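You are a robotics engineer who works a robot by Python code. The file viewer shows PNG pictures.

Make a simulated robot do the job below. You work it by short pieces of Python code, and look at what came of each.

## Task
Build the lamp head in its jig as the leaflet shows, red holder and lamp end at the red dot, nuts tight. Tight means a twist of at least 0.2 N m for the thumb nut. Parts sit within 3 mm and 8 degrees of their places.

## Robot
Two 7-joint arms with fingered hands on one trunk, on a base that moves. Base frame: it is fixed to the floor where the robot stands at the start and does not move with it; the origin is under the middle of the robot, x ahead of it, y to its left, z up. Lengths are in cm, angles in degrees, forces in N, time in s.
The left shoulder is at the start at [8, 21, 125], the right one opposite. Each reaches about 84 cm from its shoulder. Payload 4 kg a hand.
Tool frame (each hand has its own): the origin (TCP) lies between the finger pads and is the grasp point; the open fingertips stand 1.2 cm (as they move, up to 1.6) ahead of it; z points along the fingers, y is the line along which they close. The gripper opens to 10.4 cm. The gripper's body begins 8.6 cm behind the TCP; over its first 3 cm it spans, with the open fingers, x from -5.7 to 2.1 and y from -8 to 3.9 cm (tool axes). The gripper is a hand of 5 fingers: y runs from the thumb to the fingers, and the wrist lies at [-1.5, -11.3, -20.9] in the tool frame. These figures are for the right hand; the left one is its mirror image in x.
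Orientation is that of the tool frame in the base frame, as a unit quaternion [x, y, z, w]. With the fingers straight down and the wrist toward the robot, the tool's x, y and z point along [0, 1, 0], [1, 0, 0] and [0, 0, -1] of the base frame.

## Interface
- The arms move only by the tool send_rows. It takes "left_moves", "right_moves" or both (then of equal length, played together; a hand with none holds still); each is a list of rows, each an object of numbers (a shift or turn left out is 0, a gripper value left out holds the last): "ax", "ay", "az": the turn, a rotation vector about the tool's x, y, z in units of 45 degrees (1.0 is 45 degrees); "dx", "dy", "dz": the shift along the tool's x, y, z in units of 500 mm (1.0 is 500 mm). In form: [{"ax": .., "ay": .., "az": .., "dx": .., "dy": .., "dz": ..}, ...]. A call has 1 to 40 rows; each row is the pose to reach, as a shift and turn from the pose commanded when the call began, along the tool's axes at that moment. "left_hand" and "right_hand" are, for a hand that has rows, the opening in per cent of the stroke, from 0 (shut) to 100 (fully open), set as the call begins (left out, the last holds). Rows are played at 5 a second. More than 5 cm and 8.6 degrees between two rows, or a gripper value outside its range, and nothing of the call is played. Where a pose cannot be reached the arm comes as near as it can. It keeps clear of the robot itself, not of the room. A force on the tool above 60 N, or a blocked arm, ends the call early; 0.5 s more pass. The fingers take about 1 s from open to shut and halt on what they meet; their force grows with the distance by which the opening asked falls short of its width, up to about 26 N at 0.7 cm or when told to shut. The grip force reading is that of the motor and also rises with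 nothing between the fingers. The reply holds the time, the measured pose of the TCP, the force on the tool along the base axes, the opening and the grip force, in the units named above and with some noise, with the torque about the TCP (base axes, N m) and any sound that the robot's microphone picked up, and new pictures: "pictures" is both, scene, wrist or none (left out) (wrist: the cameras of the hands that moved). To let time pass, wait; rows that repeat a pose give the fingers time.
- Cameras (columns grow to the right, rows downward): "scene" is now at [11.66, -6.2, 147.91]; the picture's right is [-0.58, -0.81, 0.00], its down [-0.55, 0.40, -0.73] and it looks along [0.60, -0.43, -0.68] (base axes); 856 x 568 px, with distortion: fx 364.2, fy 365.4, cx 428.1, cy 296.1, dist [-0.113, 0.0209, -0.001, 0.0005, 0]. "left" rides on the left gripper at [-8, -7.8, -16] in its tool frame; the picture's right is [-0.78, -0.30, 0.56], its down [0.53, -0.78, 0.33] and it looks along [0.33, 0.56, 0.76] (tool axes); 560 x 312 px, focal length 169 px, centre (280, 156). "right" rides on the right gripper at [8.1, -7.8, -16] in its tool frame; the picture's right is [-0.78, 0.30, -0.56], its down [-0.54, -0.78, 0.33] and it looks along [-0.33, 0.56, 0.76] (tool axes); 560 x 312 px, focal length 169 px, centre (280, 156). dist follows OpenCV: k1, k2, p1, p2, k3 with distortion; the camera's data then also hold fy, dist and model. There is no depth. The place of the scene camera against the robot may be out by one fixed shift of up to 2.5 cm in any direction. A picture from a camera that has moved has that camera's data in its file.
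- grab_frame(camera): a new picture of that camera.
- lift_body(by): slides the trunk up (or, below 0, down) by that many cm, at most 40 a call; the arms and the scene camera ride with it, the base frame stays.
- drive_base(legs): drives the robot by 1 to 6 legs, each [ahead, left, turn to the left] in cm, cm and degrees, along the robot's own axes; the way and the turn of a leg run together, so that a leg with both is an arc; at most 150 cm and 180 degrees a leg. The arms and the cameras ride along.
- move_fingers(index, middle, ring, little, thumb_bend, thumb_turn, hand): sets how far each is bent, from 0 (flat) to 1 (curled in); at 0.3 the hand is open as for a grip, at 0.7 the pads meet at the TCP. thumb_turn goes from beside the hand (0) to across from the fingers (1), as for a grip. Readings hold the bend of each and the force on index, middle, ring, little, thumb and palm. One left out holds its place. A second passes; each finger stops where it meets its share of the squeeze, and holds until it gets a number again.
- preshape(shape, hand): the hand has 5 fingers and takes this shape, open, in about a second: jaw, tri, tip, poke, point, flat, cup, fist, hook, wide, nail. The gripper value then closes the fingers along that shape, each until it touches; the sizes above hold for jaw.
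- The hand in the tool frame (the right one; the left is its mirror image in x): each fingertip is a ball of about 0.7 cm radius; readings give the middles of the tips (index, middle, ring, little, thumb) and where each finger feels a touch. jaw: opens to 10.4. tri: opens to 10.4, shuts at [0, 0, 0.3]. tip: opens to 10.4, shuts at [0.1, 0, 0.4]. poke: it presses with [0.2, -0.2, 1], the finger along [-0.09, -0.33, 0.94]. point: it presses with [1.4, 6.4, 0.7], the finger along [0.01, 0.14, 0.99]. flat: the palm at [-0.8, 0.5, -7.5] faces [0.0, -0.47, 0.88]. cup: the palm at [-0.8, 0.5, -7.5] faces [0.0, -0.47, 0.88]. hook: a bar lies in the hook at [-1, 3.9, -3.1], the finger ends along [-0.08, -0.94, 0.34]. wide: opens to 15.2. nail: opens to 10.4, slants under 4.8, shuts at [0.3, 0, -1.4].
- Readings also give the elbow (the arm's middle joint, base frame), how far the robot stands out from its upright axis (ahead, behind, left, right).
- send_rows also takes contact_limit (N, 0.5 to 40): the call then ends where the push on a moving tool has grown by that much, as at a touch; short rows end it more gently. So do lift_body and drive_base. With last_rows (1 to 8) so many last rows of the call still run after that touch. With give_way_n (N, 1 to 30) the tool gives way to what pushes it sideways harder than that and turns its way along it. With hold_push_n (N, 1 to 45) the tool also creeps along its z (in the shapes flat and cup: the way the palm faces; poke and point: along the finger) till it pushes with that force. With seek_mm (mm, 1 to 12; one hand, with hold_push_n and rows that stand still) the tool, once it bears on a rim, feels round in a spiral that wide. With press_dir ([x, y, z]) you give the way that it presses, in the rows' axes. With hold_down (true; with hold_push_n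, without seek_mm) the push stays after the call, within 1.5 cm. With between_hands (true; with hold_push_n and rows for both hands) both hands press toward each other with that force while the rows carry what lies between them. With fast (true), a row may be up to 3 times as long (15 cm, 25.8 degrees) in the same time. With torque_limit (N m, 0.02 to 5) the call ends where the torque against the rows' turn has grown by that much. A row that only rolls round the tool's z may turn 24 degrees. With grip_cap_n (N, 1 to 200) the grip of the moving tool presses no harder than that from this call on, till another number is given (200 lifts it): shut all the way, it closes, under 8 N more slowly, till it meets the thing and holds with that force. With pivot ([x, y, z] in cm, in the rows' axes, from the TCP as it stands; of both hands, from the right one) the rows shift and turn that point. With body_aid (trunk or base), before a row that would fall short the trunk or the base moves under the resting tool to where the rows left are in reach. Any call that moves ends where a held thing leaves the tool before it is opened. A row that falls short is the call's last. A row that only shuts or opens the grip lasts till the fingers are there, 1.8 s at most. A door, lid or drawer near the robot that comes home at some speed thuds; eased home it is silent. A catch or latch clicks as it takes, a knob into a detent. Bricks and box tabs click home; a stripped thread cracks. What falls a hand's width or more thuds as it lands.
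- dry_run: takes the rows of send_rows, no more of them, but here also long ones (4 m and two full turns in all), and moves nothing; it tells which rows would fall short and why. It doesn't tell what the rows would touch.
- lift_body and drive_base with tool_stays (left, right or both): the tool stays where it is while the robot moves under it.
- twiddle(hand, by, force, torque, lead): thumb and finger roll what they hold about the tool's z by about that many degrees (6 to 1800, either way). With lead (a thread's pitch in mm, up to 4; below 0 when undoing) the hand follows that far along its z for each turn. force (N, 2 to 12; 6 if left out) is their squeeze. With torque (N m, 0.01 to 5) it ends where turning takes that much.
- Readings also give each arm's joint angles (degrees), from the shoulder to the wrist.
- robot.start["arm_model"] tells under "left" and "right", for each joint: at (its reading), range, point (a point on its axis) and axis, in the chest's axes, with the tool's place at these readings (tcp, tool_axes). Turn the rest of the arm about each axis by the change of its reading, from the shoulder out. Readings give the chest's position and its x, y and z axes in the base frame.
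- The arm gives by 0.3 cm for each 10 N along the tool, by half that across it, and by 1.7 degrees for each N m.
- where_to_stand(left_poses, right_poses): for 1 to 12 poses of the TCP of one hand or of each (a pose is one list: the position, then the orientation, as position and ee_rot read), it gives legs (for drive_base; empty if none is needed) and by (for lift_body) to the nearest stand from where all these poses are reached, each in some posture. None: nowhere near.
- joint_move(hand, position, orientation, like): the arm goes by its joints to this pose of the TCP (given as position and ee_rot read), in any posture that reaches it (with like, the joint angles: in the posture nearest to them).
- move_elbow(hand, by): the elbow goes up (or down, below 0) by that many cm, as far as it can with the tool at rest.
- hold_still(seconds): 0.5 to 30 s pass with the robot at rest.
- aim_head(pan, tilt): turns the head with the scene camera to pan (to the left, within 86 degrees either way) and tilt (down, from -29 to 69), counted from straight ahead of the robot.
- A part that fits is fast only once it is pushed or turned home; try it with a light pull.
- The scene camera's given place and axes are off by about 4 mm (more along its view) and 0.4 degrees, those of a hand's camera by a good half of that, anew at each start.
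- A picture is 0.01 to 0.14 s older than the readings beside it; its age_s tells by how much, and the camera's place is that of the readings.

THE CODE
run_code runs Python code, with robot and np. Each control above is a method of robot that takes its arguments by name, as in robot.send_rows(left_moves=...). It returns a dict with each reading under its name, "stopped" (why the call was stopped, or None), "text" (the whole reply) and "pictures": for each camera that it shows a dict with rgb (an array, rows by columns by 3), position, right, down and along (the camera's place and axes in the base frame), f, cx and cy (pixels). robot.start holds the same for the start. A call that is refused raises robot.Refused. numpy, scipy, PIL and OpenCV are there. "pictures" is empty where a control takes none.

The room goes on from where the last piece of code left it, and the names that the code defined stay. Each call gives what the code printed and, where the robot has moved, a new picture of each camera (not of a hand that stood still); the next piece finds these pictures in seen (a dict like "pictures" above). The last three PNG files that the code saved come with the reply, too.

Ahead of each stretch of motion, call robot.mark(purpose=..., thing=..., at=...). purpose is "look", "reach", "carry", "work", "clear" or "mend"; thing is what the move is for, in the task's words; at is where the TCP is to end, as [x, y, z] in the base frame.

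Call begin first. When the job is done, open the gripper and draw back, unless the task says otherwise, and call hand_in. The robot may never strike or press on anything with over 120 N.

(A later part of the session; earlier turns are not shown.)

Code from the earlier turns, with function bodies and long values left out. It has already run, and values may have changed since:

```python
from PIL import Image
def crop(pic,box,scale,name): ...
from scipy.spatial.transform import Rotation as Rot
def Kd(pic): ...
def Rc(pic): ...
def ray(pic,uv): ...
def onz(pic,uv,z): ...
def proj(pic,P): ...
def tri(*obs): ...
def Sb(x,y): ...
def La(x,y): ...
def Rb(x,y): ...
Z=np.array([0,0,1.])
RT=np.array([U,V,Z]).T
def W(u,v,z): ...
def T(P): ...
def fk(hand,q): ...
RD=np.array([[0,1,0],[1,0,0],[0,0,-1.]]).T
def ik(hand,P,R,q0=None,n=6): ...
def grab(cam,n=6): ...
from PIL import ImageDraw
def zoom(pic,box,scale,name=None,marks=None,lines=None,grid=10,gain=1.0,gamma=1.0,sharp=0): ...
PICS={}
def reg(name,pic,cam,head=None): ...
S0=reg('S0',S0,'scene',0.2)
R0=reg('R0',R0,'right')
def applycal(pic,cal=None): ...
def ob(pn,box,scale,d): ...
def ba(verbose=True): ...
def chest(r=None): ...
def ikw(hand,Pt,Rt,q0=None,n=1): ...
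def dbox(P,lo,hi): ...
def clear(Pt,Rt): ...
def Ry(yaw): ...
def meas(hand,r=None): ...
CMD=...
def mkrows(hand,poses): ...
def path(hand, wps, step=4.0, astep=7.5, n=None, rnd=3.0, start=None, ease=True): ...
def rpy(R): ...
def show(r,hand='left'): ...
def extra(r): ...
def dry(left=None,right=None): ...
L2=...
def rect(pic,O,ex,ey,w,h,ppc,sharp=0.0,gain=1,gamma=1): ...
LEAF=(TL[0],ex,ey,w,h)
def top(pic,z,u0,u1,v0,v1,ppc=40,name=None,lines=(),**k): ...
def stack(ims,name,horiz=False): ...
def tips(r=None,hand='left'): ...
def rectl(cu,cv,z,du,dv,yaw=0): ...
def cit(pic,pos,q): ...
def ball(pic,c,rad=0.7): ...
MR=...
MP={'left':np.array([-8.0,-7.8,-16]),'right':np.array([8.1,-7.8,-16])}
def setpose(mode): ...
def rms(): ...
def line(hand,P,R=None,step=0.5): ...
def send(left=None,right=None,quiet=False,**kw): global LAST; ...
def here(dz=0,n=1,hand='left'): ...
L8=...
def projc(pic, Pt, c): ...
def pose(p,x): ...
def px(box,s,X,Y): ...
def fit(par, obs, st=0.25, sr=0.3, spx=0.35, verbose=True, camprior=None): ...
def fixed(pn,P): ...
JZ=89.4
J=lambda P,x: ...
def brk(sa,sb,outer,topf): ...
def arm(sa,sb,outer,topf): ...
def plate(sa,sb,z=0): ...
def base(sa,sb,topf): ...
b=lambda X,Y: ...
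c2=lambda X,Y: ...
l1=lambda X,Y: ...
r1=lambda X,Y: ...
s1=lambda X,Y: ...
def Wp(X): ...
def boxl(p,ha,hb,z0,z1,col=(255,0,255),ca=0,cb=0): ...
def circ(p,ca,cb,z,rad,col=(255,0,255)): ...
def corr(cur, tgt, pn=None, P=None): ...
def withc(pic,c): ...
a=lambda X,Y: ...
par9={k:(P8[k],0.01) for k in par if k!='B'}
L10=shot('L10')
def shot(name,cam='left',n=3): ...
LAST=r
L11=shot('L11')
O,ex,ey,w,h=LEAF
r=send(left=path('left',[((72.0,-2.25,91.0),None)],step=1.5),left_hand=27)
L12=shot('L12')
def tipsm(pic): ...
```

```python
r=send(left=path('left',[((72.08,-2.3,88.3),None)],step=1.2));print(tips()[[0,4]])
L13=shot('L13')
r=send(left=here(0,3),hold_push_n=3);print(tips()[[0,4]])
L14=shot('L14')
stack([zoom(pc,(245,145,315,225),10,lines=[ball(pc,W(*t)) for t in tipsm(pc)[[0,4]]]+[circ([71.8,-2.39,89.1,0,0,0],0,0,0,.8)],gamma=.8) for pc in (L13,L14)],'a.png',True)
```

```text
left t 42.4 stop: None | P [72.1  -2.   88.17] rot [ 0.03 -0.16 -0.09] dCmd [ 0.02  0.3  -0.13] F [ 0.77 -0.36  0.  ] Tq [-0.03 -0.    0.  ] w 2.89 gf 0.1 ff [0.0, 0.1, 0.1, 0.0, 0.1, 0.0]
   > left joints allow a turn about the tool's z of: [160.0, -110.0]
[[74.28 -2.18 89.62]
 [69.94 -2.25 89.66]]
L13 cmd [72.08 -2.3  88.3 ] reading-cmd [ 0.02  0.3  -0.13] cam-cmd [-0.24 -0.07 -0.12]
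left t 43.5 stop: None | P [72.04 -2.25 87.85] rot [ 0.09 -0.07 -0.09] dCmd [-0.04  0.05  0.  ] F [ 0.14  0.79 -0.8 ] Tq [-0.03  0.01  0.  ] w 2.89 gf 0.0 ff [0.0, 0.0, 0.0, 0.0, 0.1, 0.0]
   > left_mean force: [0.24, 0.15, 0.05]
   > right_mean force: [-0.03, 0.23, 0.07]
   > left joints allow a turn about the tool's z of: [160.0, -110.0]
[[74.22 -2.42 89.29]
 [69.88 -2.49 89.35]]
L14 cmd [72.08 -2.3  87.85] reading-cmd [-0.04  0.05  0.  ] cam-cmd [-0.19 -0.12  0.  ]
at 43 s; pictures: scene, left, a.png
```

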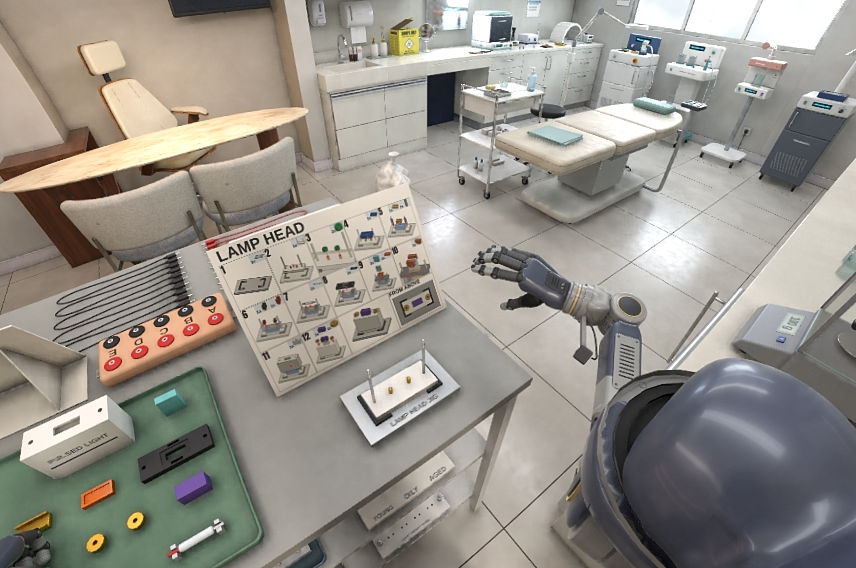

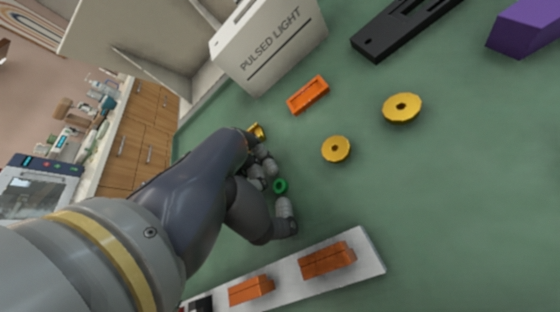

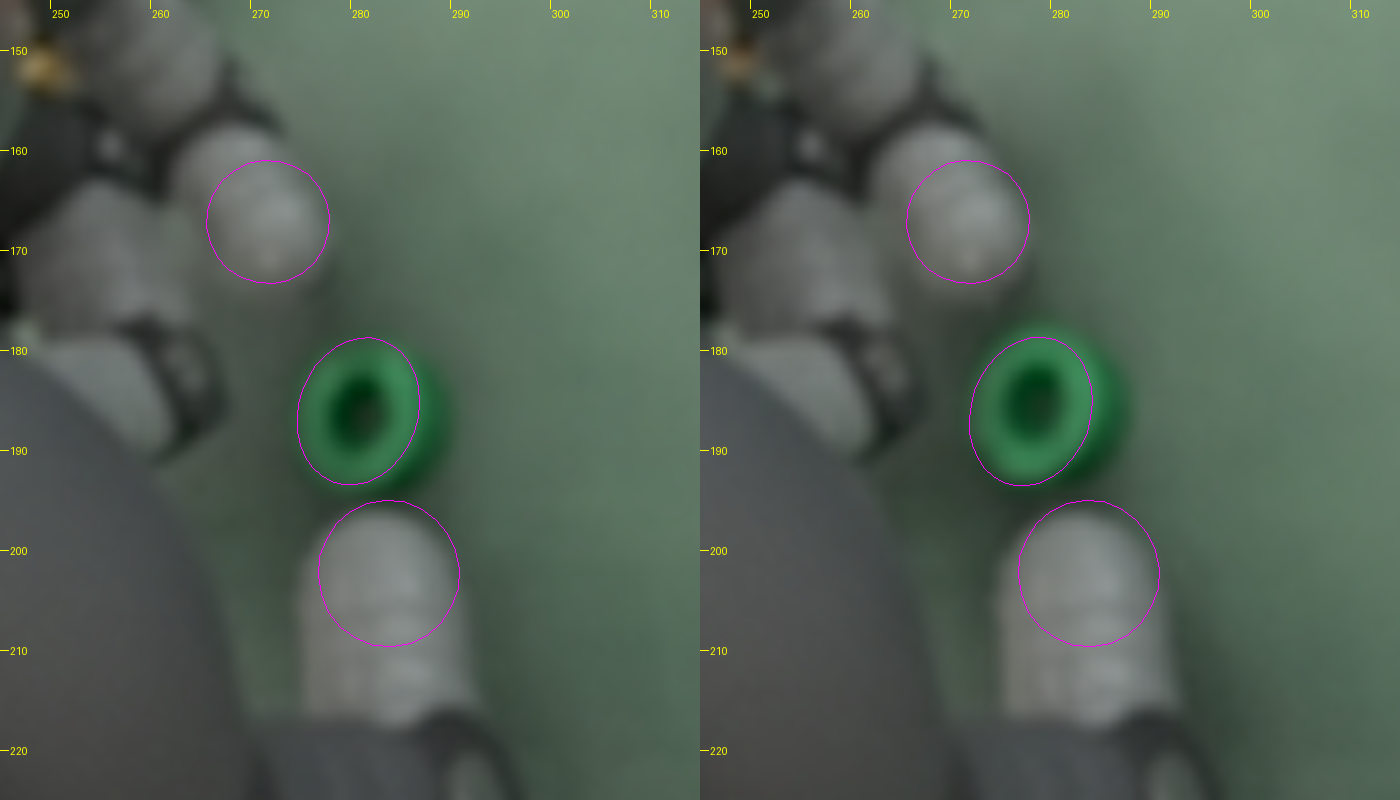

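```python
r=send(left=here(0,4),hold_push_n=3)
r=send(left=here(0,6),hold_push_n=3,left_hand=0,grip_cap_n=5);print(r['left_fingertips'])
L15=shot('L15')
robot.mark(purpose='carry',thing='first green ring',at=list(W(68.2,-64.4,90.5)))
r=send(left=[(CMD['left'][0]+[0,0,d],Ry(0)) for d in (0.6,1.4,2.2,3.0)]);print(r['left_fingertips'])
L16=shot('L16')
stack([zoom(pc,(245,145,315,225),10,lines=[ball(pc,W(*t)) for t in tipsm(pc)[[0,4]]],gamma=.8) for pc in (L15,L16)],'a.png',True)
```

```text
left t 44.5 stop: None | P [72.07 -2.09 87.71] rot [ 0.31 -0.36  0.07] dCmd [-0.01  0.21  0.  ] F [0.87 0.84 3.1 ] Tq [-0.04 -0.08  0.05] w 2.89 gf 0.0 ff [3.4, 0.1, 0.0, 0.0, 0.1, 0.1]
   > left_mean force: [0.27, 0.49, 2.13]
   > left_touch: [[-0.57, 1.75, -0.64], -, -, -, -]
   > right_mean force: [0.04, -0.04, 0.15]
   > left joints allow a turn about the tool's z of: [160.0, -110.0]
left t 46.2 stop: None | P [72.1  -2.09 87.71] rot [ 0.28 -0.2   0.07] dCmd [0.02 0.21 0.  ] F [1.09 0.81 3.2 ] Tq [-0.04  0.01 -0.01] w 1.15 gf 5.0 ff [7.0, 0.0, 0.0, 0.0, 4.2, 0.0]
   > left_mean force: [0.91, -0.25, 3.17]
   > left_touch: [[-0.44, 0.99, -1.14], -, -, -, [-0.48, -0.79, -1.49]]
   > right_mean force: [0.15, 0.01, -0.07]
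   > left joints allow a turn about the tool's z of: [160.0, -110.0]
[[-0.46, 1.23, -1.42], [0.88, -0.39, -5.31], [2.47, -0.69, -6.08], [3.62, -0.85, -6.74], [-0.26, -1.44, -1.62]]
L15 cmd [72.08 -2.3  87.71] reading-cmd [0.02 0.21 0.  ] cam-cmd [-0.04  0.05 -0.06]
left t 47.4 stop: None | P [71.79 -2.19 90.7 ] rot [ 0.25 -0.04 -0.09] dCmd [-0.29  0.11 -0.01] F [0.41 0.04 0.9 ] Tq [ 0.02 -0.03  0.  ] w 1.14 gf 4.4 ff [4.0, 0.0, 0.0, 0.0, 3.9, 0.0]
   > left_touch: [[-0.28, 0.69, -1.38], -, -, -, [-0.51, -0.82, -1.39]]
   > left joints allow a turn about the tool's z of: [170.0, -100.0]
[[-0.41, 1.16, -1.26], [0.82, -0.28, -5.65], [2.54, -0.48, -6.35], [3.77, -0.69, -6.9], [-0.26, -1.44, -1.62]]
L16 cmd [72.08 -2.3  90.71] reading-cmd [-0.29  0.11 -0.01] cam-cmd [-0.26 -0.02 -0.05]
at 47 s; pictures: scene, left, a.png
```

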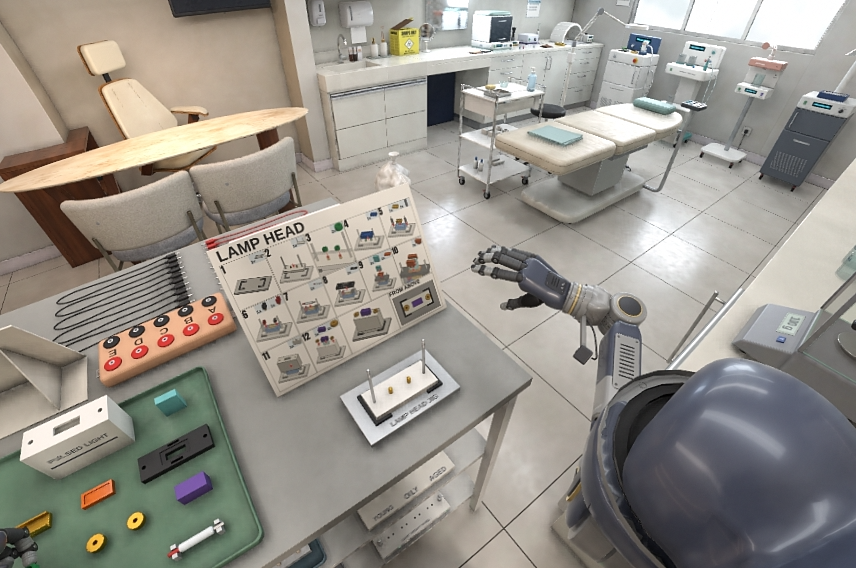

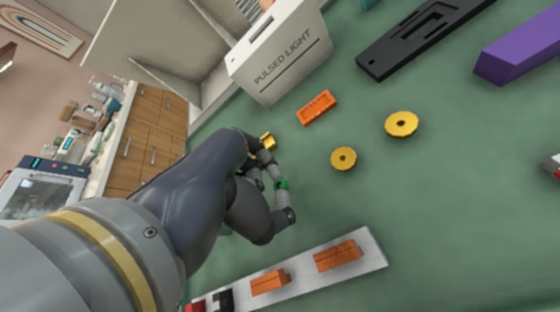

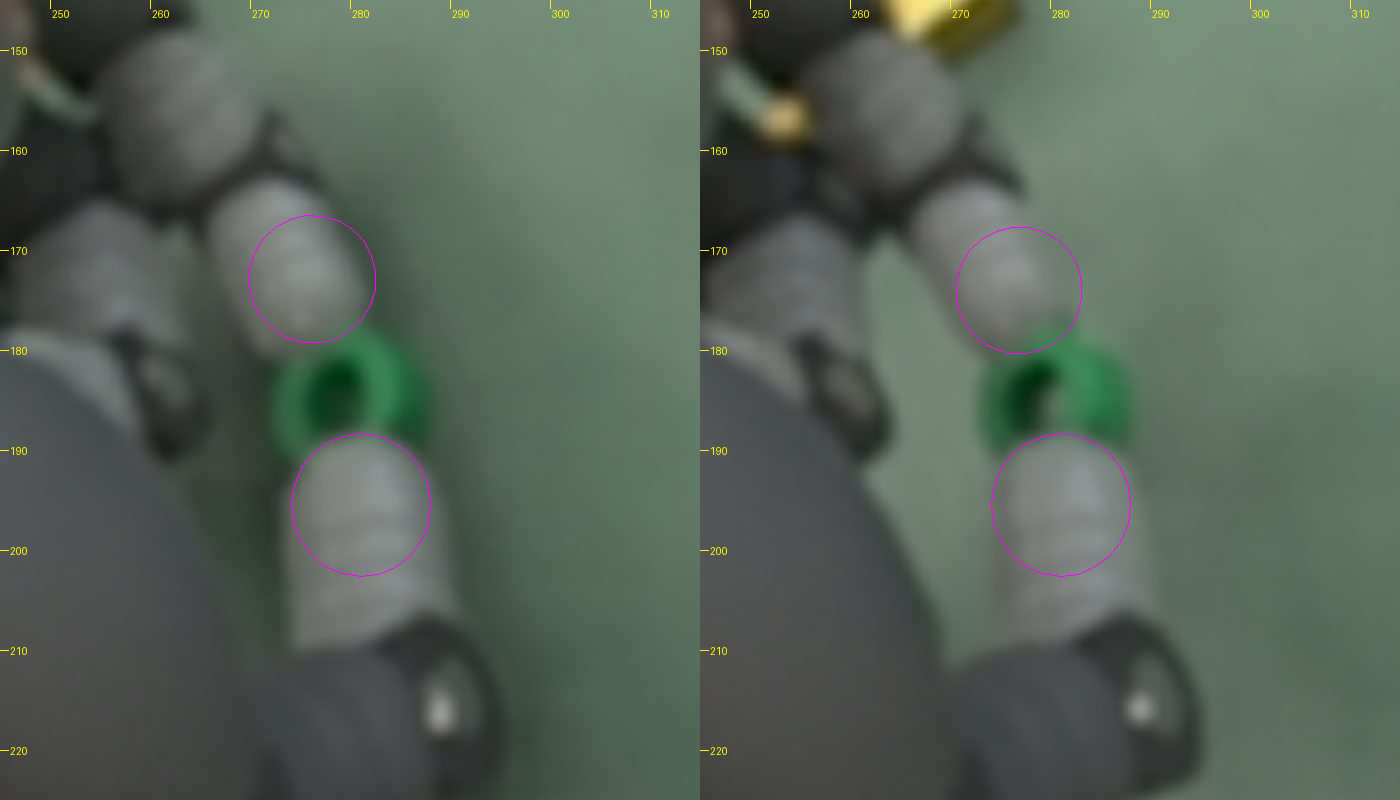

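```python
OFF=np.array([-0.17,0.03,-0.04])
def shot(name,cam='left',n=3):
    pic=reg(name,grab(cam,n),cam,-20.5)
    if cam!='scene':
        pic['given']=pic['raw']['position'].copy();pic['tcp']=np.array(LAST[cam+'_position'],float)
        pic['Rt']=Rc(pic['raw'])@MR[cam].T;m=pic['Rt']@MP[cam];pic['cmd']=CMD[cam][0].copy()
        e1,e2=T(pic['tcp']),T(pic['given']-m);est=(e1+e2)/2
        if cam=='left':
            if np.linalg.norm(est-pic['cmd']-OFF)<0.45: est=0.5*est+0.5*(pic['cmd']+OFF)
            print(name,'cmd',pic['cmd'],'reading-cmd',e1-pic['cmd'],'cam-cmd',e2-pic['cmd'])
        pic['tcpm']=est;pic['raw']['position']=RT@est+m
        pic['tips']=np.array(LAST[cam+'_fingertips'])
    return applycal(pic)
pl=path('left',[((71.5,-6,97),None),((68.5,-48,103.5),None),((68.25,-64.35,103.5),None),((68.25,-64.35,92.3),None)],rnd=2)
r=send(left=pl);print(r['left_fingertips'])
L17=shot('L17');R17=shot('R17','right')
zoom(L17,(225,110,375,245),8,'a.png',gamma=.9);zoom(R17,(30,70,150,170),10,'b.png',gamma=.9)
```

```text
left t 52.8 stop: None | P [ 68.03 -64.14  92.19] rot [-0.07 -0.09 -0.09] dCmd [-0.22  0.21 -0.11] F [ 1.02 -0.17 -0.2 ] Tq [-0.01  0.01  0.03] w 1.03 gf 5.2 ff [4.1, 0.1, 0.0, 0.1, 4.0, 0.0]
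   > left_touch: [[-0.19, 0.66, -1.27], -, -, -, [-0.37, -0.97, -1.52]]
   > left joints allow a turn about the tool's z of: [120.0, -40.0]
[[-0.26, 1.07, -1.42], [0.82, -0.28, -5.65], [2.54, -0.48, -6.35], [3.77, -0.69, -6.9], [-0.31, -1.51, -1.48]]
L17 cmd [ 68.25 -64.35  92.3 ] reading-cmd [-0.22  0.21 -0.11] cam-cmd [-0.09  0.12 -0.04]
at 53 s; pictures: scene, left, a.png, b.png
```

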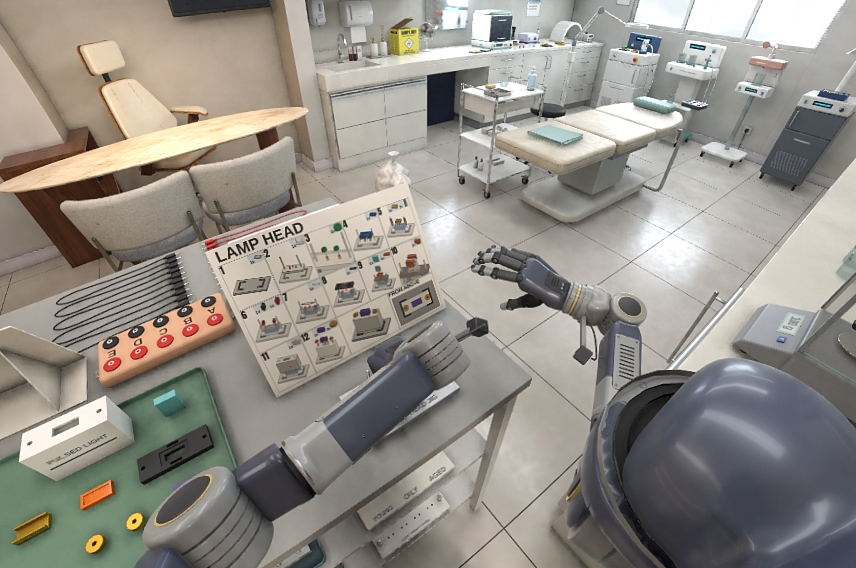

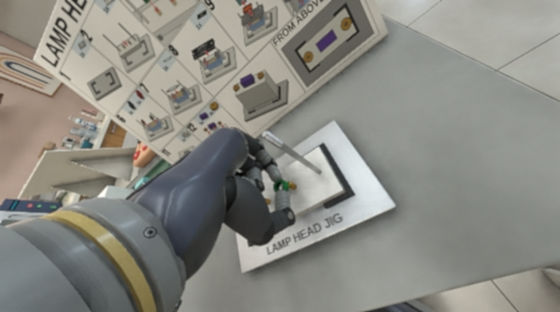

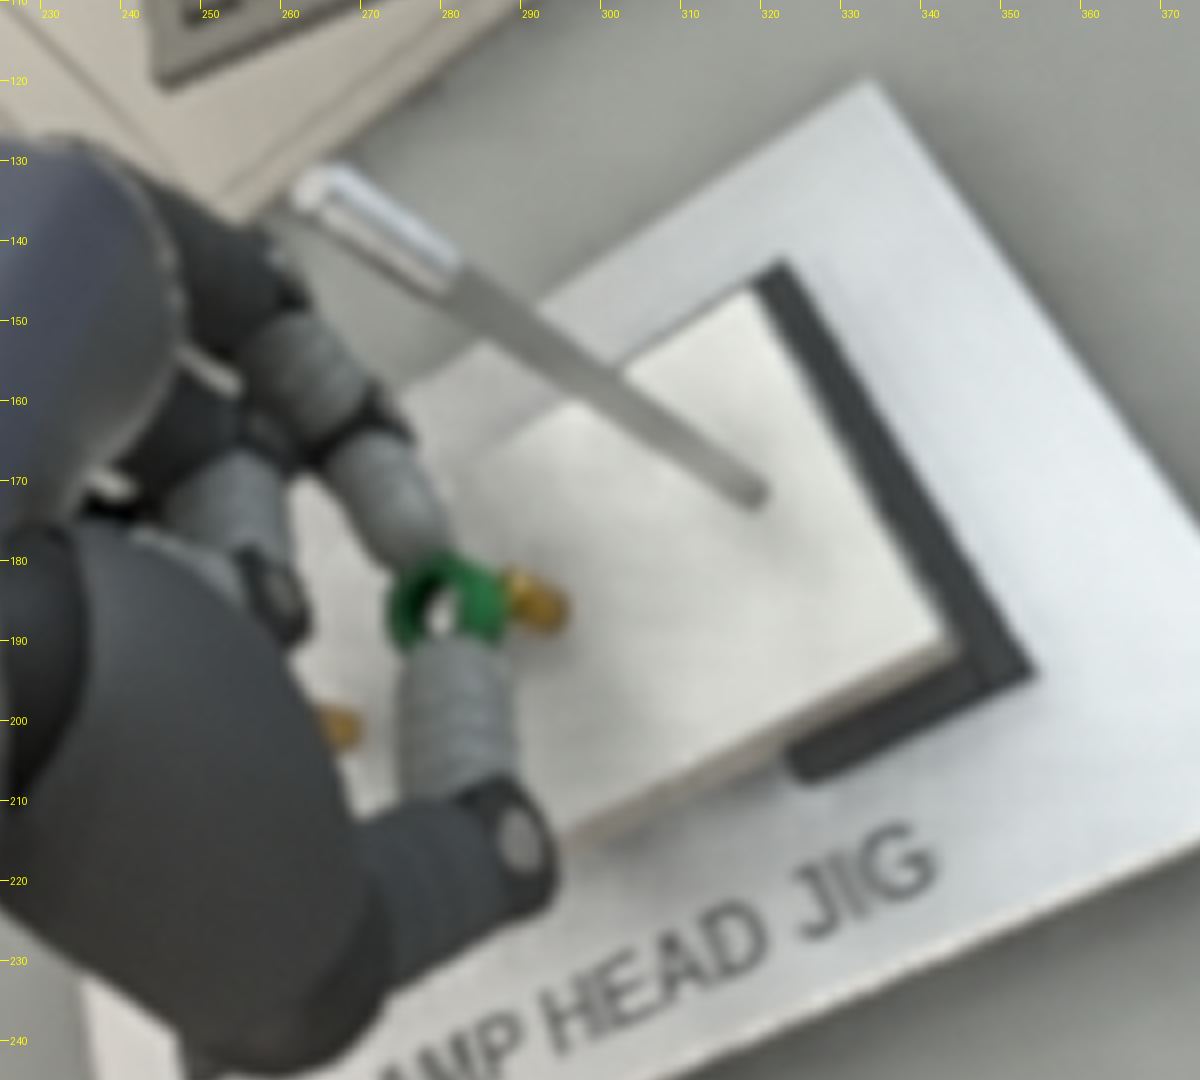

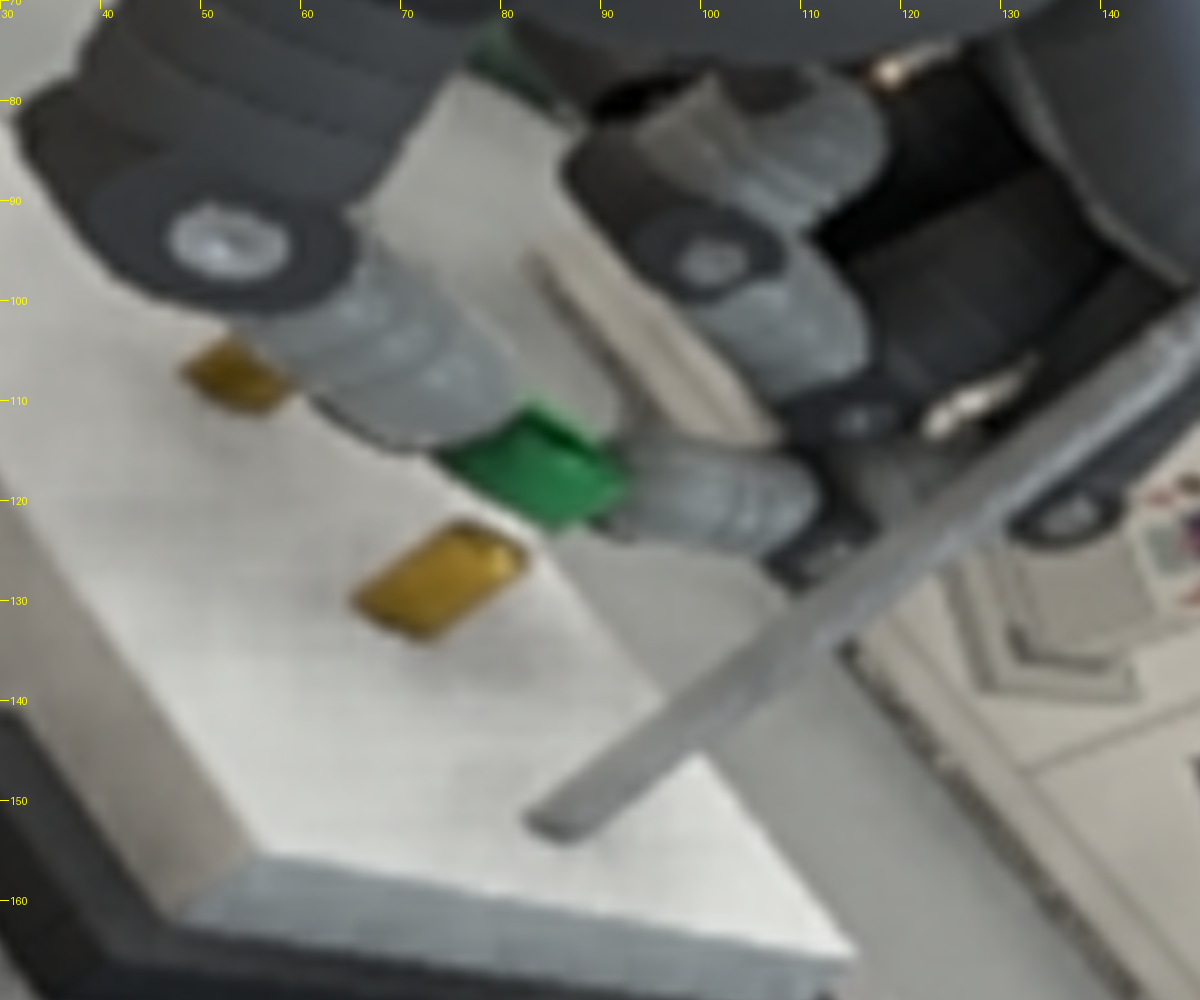

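```python
def virt(pic,C,half=3.0,size=700,name=None,lines=(),gamma=.85,gain=1.0,sharp=.5,aspect=1.0):
    C=W(*C);o=np.array(pic['position']);d=C-o;dist=np.linalg.norm(d);d/=dist
    ex=np.cross(d,Z);ex/=np.linalg.norm(ex);ey=np.cross(d,ex);ppc=size/(2*half);hw=half*aspect
    im=Image.fromarray(rect(pic,C-ex*hw-ey*half,ex,ey,2*hw,2*half,ppc,sharp=sharp,gamma=gamma,gain=gain));dr=ImageDraw.Draw(im)
    def f(Q):
        q=np.atleast_2d(Q)-o;q=q*(dist/(q@d))[:,None];return [((x@ex+hw)*ppc,(x@ey+half)*ppc) for x in q]
    for L in lines:
        col=(255,0,255)
        if isinstance(L,tuple): L,col=L
        dr.line(f(L),fill=col)
    im.back=lambda X,Y:proj(pic,C+ex*(X/ppc-hw)+ey*(Y/ppc-half))[0]
    if name: im.save(name)
    return im
R11=PICS['R11']
o11=[('R11',plate(1,-1),b(833,931)),('R11',brk(-1,-1,1,0),b(210,789)),('R11',brk(1,-1,1,1),b(706,817)),('R11',brk(1,-1,1,0),b(683,837)),('R11',arm(-1,-1,1,0),b(101,629)),
('R11',base(-1,-1,1),b(336,693)),('R11',base(1,-1,1),b(698,758)),('R11',lambda P:pose(P['B'],[0,-5.5,P['bh']]),b(513,681)),('R11',lambda P:pose(P['B'],[0,-5.5,P['rh']]),b(957,340)),('R11',lambda P:pose(P['B'],[0,5.5,P['bh']]),b(234,305)),('R11',lambda P:pose(P['B'],[0,5.5,P['rh']]),b(655,28)),('R11',lambda P:pose(P['B'],[0,-2,P['bh']]),b(416,554)),('R11',lambda P:pose(P['B'],[0,-2,P['nh']]),b(479,509)),('R11',lambda P:pose(P['B'],[0,2,P['bh']]),b(314,418)),('R11',lambda P:pose(P['B'],[0,2,P['nh']]),b(376,375))]
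s=lambda X,Y:px((335,320),8,X,Y);a=lambda X,Y:px((225,110),8,X,Y)
o11+=[('S11',plate(1,1),s(33,610)),('S11',plate(-1,-1),s(1001,531)),('S11',plate(-1,1),s(289,1001)),('S11',base(1,1,1),s(205,597)),('S11',base(1,-1,1),s(682,318)),('S11',base(-1,-1,1),s(820,474)),('S11',base(-1,1,1),s(333,779)),('S11',lambda P:pose(P['B'],[0,-5.5,P['bh']]),s(706,419)),('S11',lambda P:pose(P['B'],[0,5.5,P['bh']]),s(313,652)),('S11',lambda P:pose(P['B'],[0,-5.5,P['rh']]),s(702,157)),('S11',lambda P:pose(P['B'],[0,5.5,P['rh']]),s(261,404))]
o17=[('L17',plate(1,-1),a(870,74)),('L17',brk(1,-1,1,1),a(783,256)),('L17',brk(-1,-1,1,1),a(1040,673)),('L17',base(1,-1,1),a(749,286)),('L17',base(-1,-1,1),a(946,636)),('L17',lambda P:pose(P['B'],[0,-5.5,P['bh']]),a(752,493)),('L17',lambda P:pose(P['B'],[0,-5.5,P['rh']]),a(313,192)),('L17',lambda P:pose(P['B'],[0,-2,P['bh']]),a(546,611))]
par11=dict(par9);par11['B']=([68,-62.7,JZ,0,0,.3],[.2,.2,.01,.03,.03,1]);par11['rh']=(11.44,.2);par11['nh']=(2.9,.1);par11['bh']=(1.6,.05)
P11=fit(par11,o11+o17)
BP=P11['B'].copy();CR_=P11['@R11'].copy()
def bl(): return boxl(BP,2.9,6.8,1.6,1.6,(0,255,255))+[circ(BP,0,s_*2,z,.35,(0,255,255)) for s_ in(-1,1) for z in(1.6,2.85)]
A=virt(fixed('L17',P11),(68,-64.7,93),2.2,lines=bl());B_=virt(withc(R17,CR_),(68,-64.7,93),2.2,lines=bl());stack([A,B_],'a.png',True)
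```

```text
jyaw 0.34 +- 0.01
ia 3.03 +- 0.01
ib 6.92 +- 0.01
th 0.53 +- 0.01
h 0.66 +- 0.01
ab 4.07 +- 0.01
pt 1.39 +- 0.01
ba 2.9 +- 0.01
bb 6.8 +- 0.01
bh 1.61 +- 0.03
rh 11.39 +- 0.05
nh 2.91 +- 0.04
B [ 68.   -62.71  89.4   -0.    -0.01  -0.11] +- [0.03 0.03 0.01 0.03 0.03 0.18]
@L17 [0.01 0.19 0.1  0.03 0.24 0.12] +- [0.08 0.06 0.07 0.17 0.21 0.2 ]
@R11 [ 0.09  0.11  0.02 -0.3  -0.19  0.07] +- [0.08 0.08 0.1  0.15 0.15 0.16]
@S11 [-0.16  0.02  0.23  0.1   0.01 -0.09] +- [0.18 0.17 0.16 0.14 0.16 0.14]
res [('R11', 1.1), ('R11', 0.3), ('R11', 0.2), ('R11', 0.4), ('R11', 0.1), ('R11', 0.8), ('R11', 0.1), ('R11', 0.2), ('R11', 0.6), ('R11', 0.4), ('R11', 0.3), ('R11', 0.0), ('R11', 0.1), ('R11', 0.1), ('R11', 0.1), ('S11', 0.1), ('S11', 0.2), ('S11', 0.1), ('S11', 0.3), ('S11', 0.1), ('S11', 0.1), ('S11', 0.2), ('S11', 0.1), ('S11', 0.3), ('S11', 0.1), ('S11', 0.2), ('L17', 0.2), ('L17', 0.3), ('L17', 0.4), ('L17', 0.2), ('L17', 0.3), ('L17', 0.3), ('L17', 0.2), ('L17', 0.5)]
at 53 s; pictures: a.png
```

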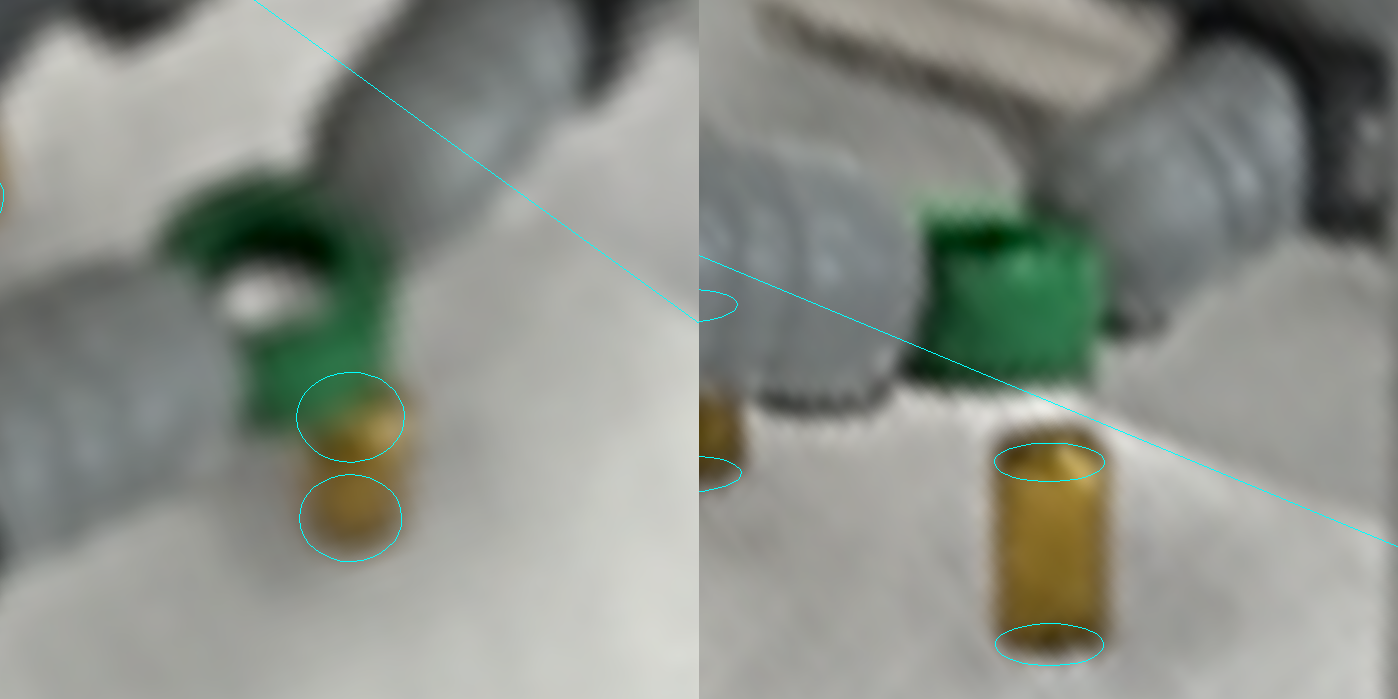

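```python
Lc=fixed('L17',P11);Rc_=withc(R17,CR_)
C,e=tri((Lc,A.back(277,272)),(Rc_,B_.back(278,240)));C=T(C);print(C,e,'nipple',pose(BP,[0,-2,2.9]))
rg=[*C,0,0,0];Lr=[circ(rg,0,0,0,.8),circ(rg,0,0,0,.4),circ(rg,0,0,-.6,.8)]
stack([virt(Lc,(68,-64.7,93),2.2,lines=bl()+Lr),virt(Rc_,(68,-64.7,93),2.2,lines=bl()+Lr)],'a.png',True)
```

```text
[ 67.77 -64.29  93.67] [0.01, 0.01] nipple [ 68.   -64.71  92.3 ]
at 53 s; pictures: a.png
```

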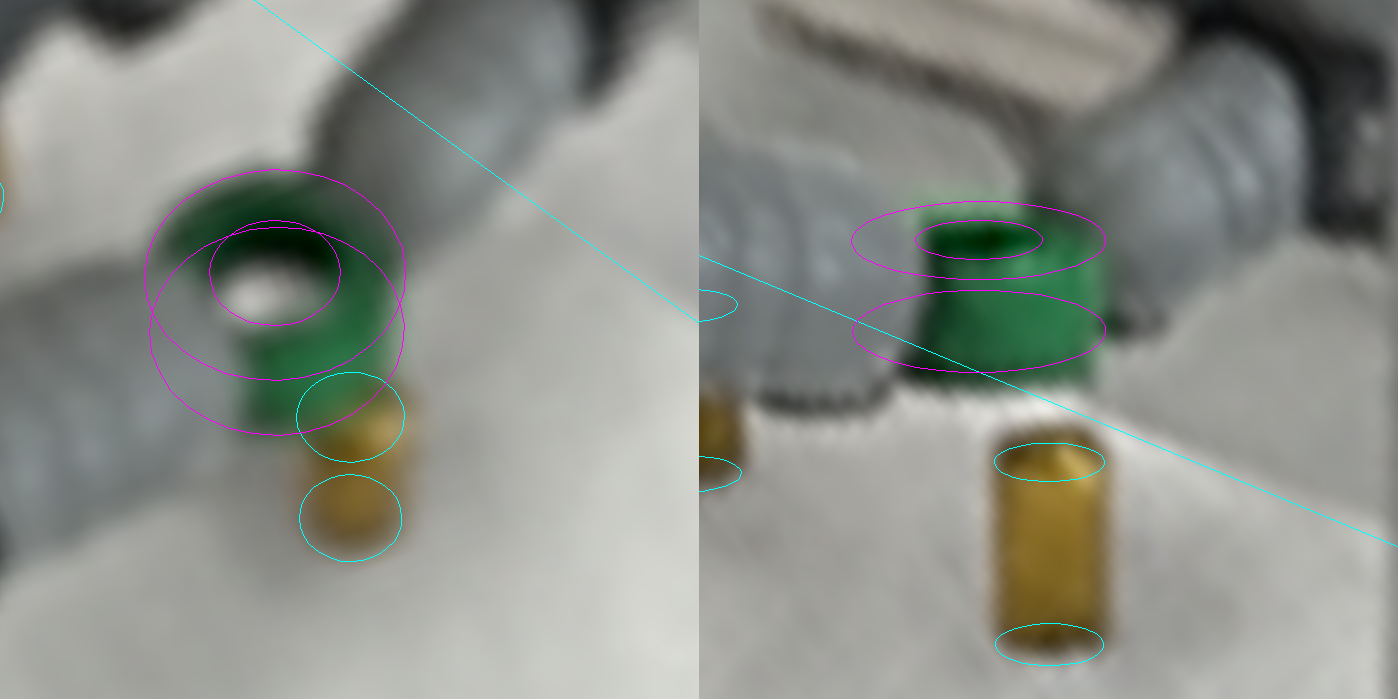

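```python
Pn=CMD['left'][0]+[0.25,-0.44,0]
rows=[(Pn+[0,0,d],Ry(0)) for d in (-0.2,-0.4,-0.55,-0.7,-0.9,-1.15,-1.4,-1.7,-2.0,-2.2,-2.4)]
r=send(left=rows,contact_limit=2.2)
L18=shot('L18');R18=shot('R18','right');CL_=P11['@L17'].copy()
stack([virt(withc(L18,CL_),(68,-64.7,92),2.2,lines=bl()),virt(withc(R18,CR_),(68,-64.7,92),2.2,lines=bl())],'a.png',True)
```

```text
left t 55.3 stop: stopped in row 10 (left hand): the force on the tool changed by as much as was asked; the commanded pose now lies on the row's line, as far along as the tool got | P [ 68.26 -64.64  90.42] rot [-0.07 -0.09  0.07] dCmd [-0.24  0.15 -0.  ] F [ 0.3  -0.53  0.7 ] Tq [ 0.01 -0.02 -0.03] w 1.03 gf 4.8 ff [4.9, 0.1, 0.0, 0.0, 4.5, 0.0]
   > left_touch: [[-0.19, 0.76, -1.14], -, -, -, [-0.37, -0.93, -1.62]]
   > left joints allow a turn about the tool's z of: [120.0, -30.0]
   > stopped in row 10 (left hand): the force on the tool changed by as much as was asked; the commanded pose now lies on the row's line, as far along as the tool got
L18 cmd [ 68.5  -64.79  90.42] reading-cmd [-0.24  0.15 -0.  ] cam-cmd [-0.26  0.13  0.09]
at 55 s; pictures: scene, left, a.png
```

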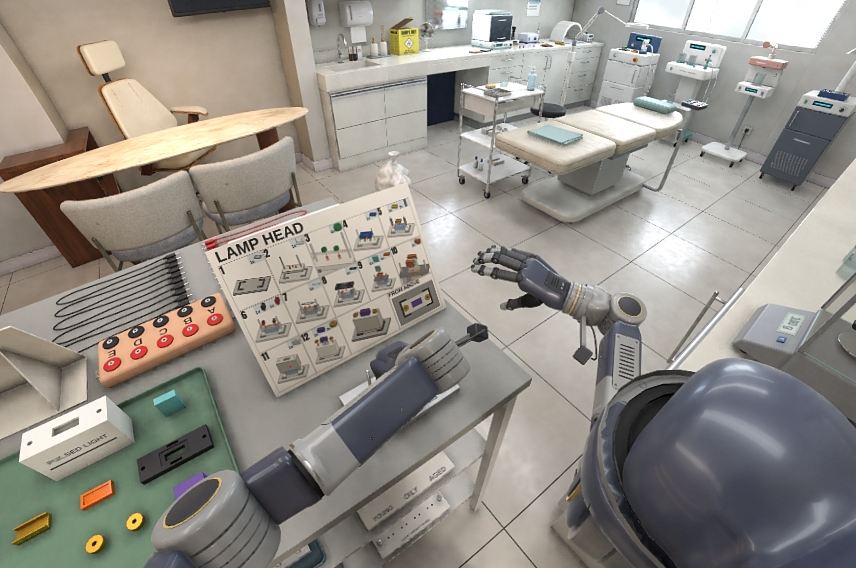

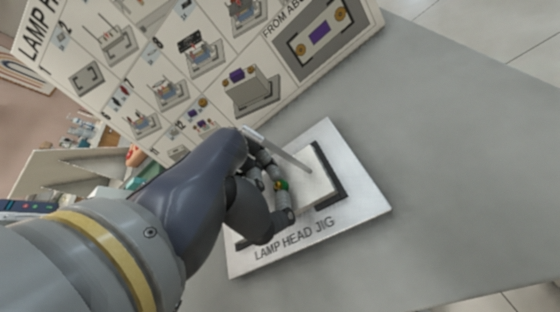

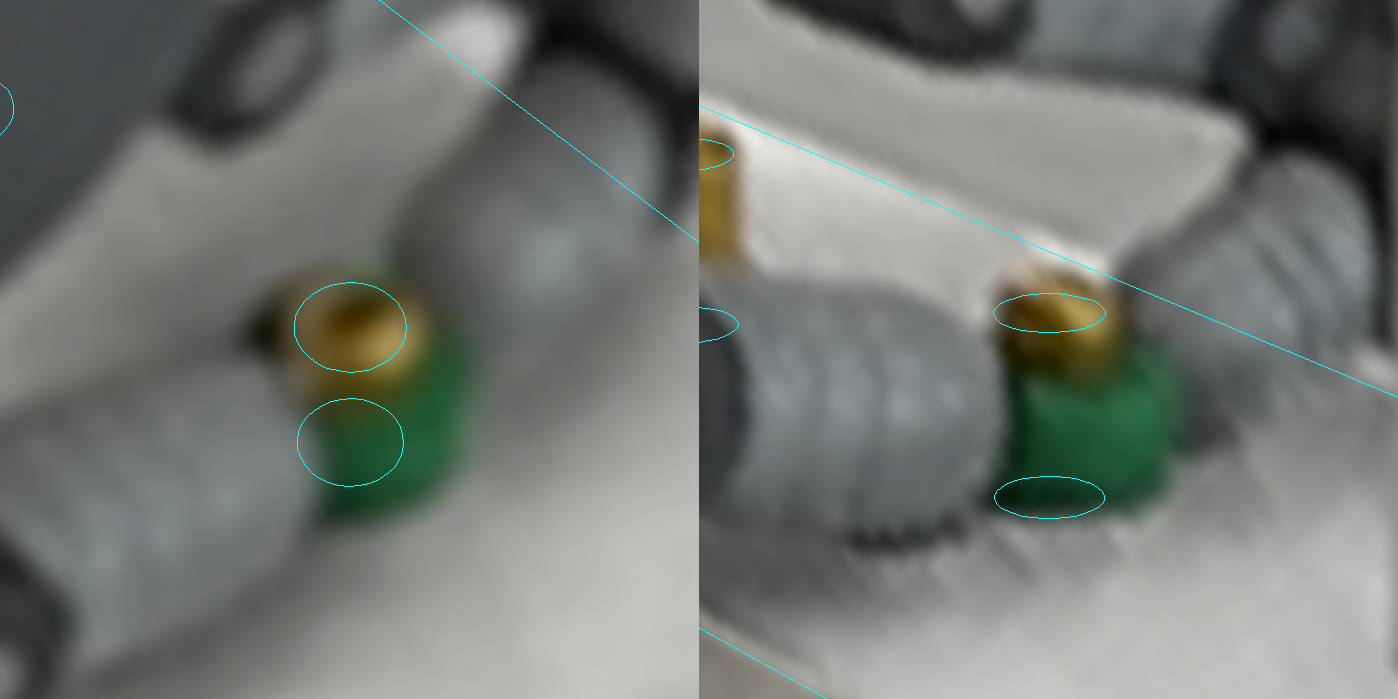

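```python
Pm=L17['tcpm']+CL_[:3];Rm=RT.T@L17['Rt']
for nm,l,r_ in [('midDIP',(260.3,184),(101.2,96)),('thumbIP',(289.7,215.2),(53,94.2)),('idxDIP',(272,162),(113,125)),('idxPIP',(260,143),(137,121.5))]:
    Q,e=tri((Lc,l),(Rc_,r_));print(nm,Rm.T@(T(Q)-Pm),e)
print('ring in tool',Rm.T@(C-[0,0,.3]-Pm))
virt(withc(R18,CR_),(68,-63,97),9,1000,'a.png',lines=[(Wp([pose(BP,[0,s_*5.5,z]) for z in(1.6,11.4)]),(0,255,255)) for s_ in(-1,1)],gamma=.6)
zoom(PICS['S2'],(460,230,660,380),6,'b.png',gamma=.8)
```

```text
midDIP [ 0.3  -0.44 -3.85] [0.01, 0.01]
thumbIP [-0.64 -3.78 -1.98] [0.02, 0.02]
idxDIP [-0.41  2.71 -1.43] [0.04, 0.04]
idxPIP [-0.81  4.22 -3.5 ] [0.0, 0.0]
ring in tool [-0.23 -0.33 -1.03]
at 55 s; pictures: a.png, b.png
```

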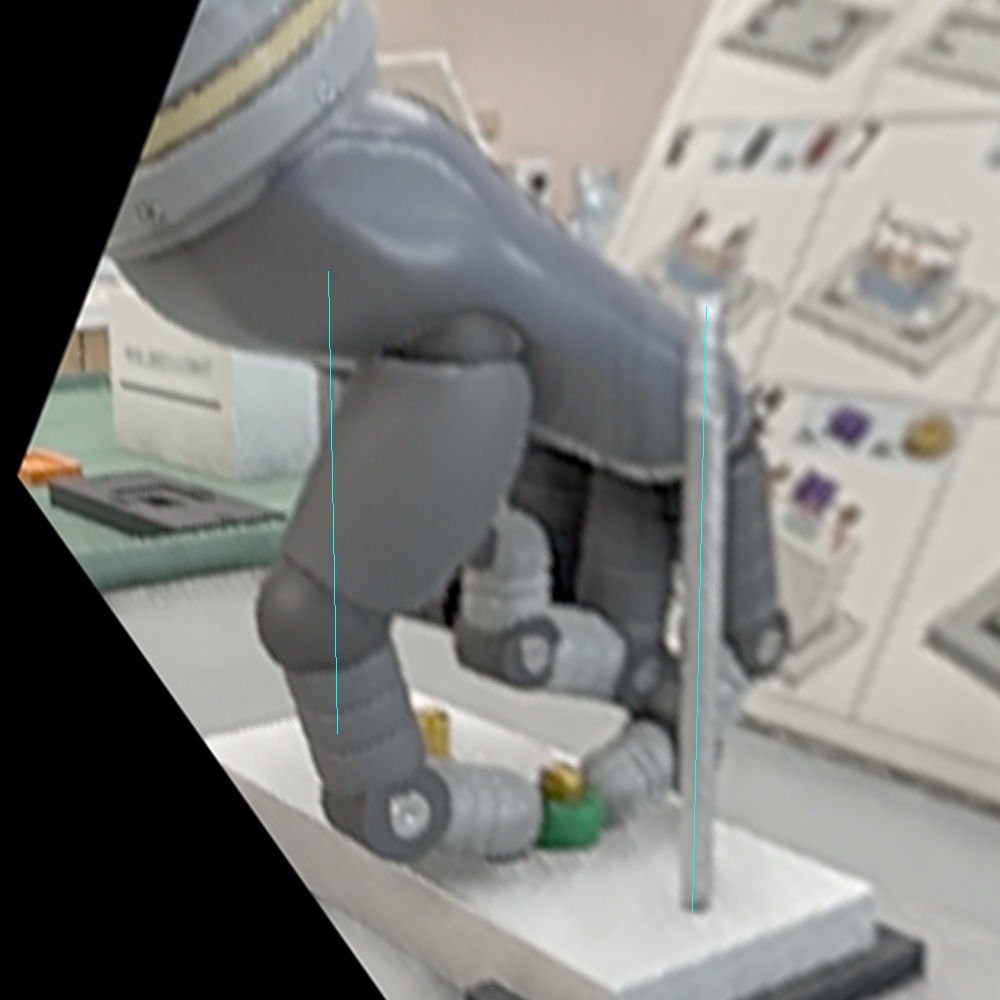

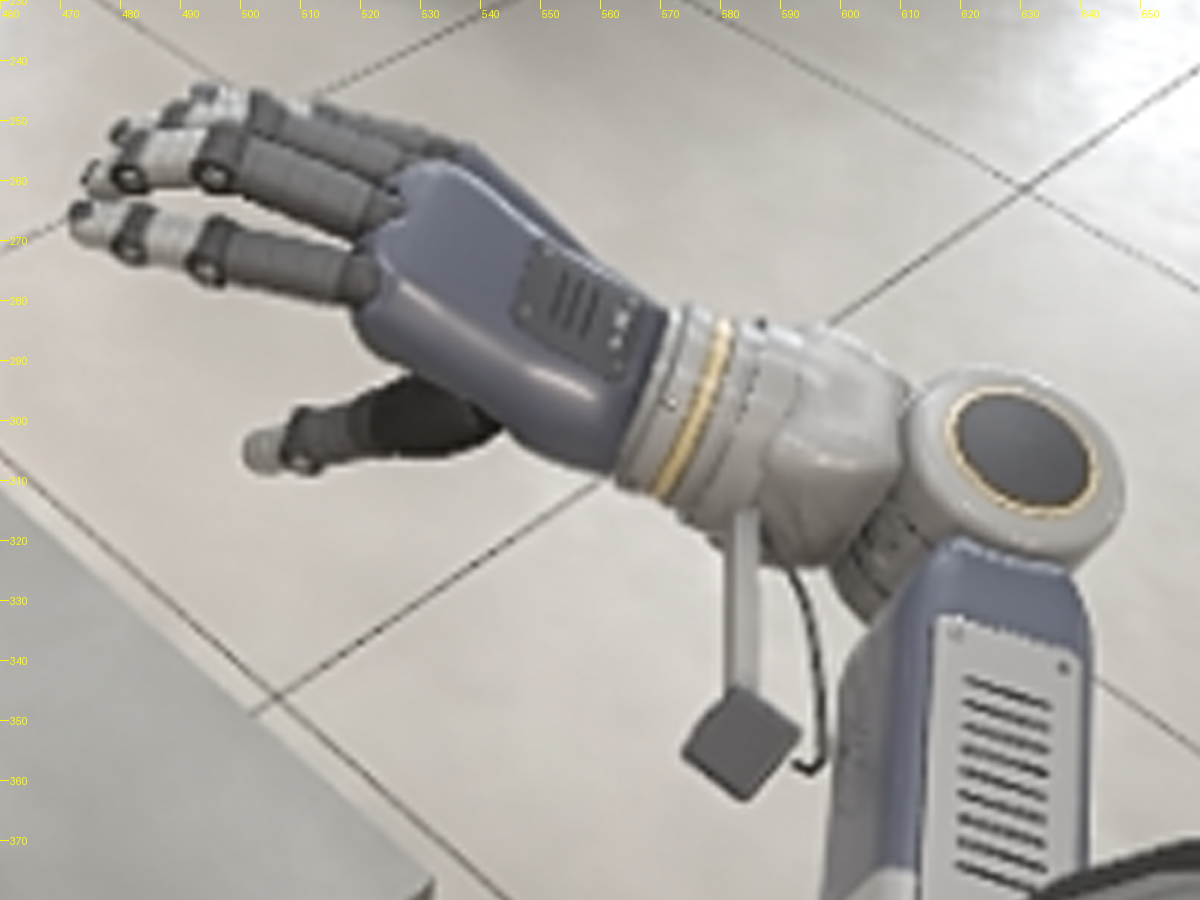

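```python
def Rtilt(phi,yaw=0): return Rot.from_euler('z',yaw,degrees=True).as_matrix()@Rot.from_euler('x',phi,degrees=True).as_matrix()@RD
robot.mark(purpose='clear',thing='first green ring',at=list(W(68.5,-64.7,103.5)))
r=send(left=here(0,3),left_hand=27)
RG=np.array([-0.25,-0.15,-1.1])   # ring centre in the tool frame
R2t=Rtilt(26)
Pg=np.array([71.8,2.61,88.8])-R2t@RG-OFF;print(Pg)
robot.mark(purpose='reach',thing='second green ring',at=list(W(*Pg)))
pl=path('left',[((68.45,-64.55,93),None),((68.45,-64.5,103.5),None),((69.5,-45,103.5),None),((Pg[0],Pg[1]-3,97),R2t),(Pg+[0,0,2.0],None)],rnd=2)
print(robot.dry_run(left_moves=mkrows('left',pl))['text'][:200])
r=send(left=pl);print(tips()[[0,4]])
L19=shot('L19');R19=shot('R19','right')
stack([virt(L19,(71.8,2.61,90),3,lines=[ball(L19,W(*t)) for t in tipsm(L19)[[0,4]]]+[circ([71.8,2.61,89.1,0,0,0],0,0,0,.8)]),virt(withc(R19,CR_),(68,-64.7,92),2.2,lines=bl())],'a.png',True)
```

```text
left t 57.2 stop: None | P [ 68.23 -64.66  90.41] rot [-0.07 -0.09 -0.09] dCmd [-0.27  0.13 -0.01] F [-0.63 -0.01  0.7 ] Tq [ 0.02 -0.02 -0.03] w 2.85 gf 0.0 ff [0.5, 0.0, 0.1, 0.0, 0.0, 0.0]
   > left_mean force: [-0.07, -0.07, 0.63]
   > left_touch: [[-0.64, 1.79, -0.71], -, -, -, -]
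   > right_mean force: [0.17, 0.08, -0.17]
   > left joints allow a turn about the tool's z of: [120.0, -30.0]
[72.12  3.29 87.96]
every row is in reach
left fingertips at the last pose, as now bent (base frame): [[70.6, -22.5, 91.1], [68.1, -22.1, 94.5], [68.2, -20.9, 95.9], [68.3, -20.3, 97.1], [66.6, -21.1, 91.2]]
left t 62.9 stop: None | P [71.97  3.42 90.07] rot [25.85  0.17 -0.43] dCmd [-0.15  0.13  0.11] F [-0.71 -0.68  0.  ] Tq [-0.02 -0.01 -0.03] w 2.81 gf 0.0 ff [0.0, 0.0, 0.0, 0.0, 0.1, 0.1]
   > left joints allow a turn about the tool's z of: [190.0, -190.0]
[[74.07  2.6  91.26]
 [69.74  2.59 91.35]]
L19 cmd [72.12  3.29 89.96] reading-cmd [-0.15  0.13  0.11] cam-cmd [-0.25 -0.07 -0.14]
at 63 s; pictures: scene, left, a.png
```

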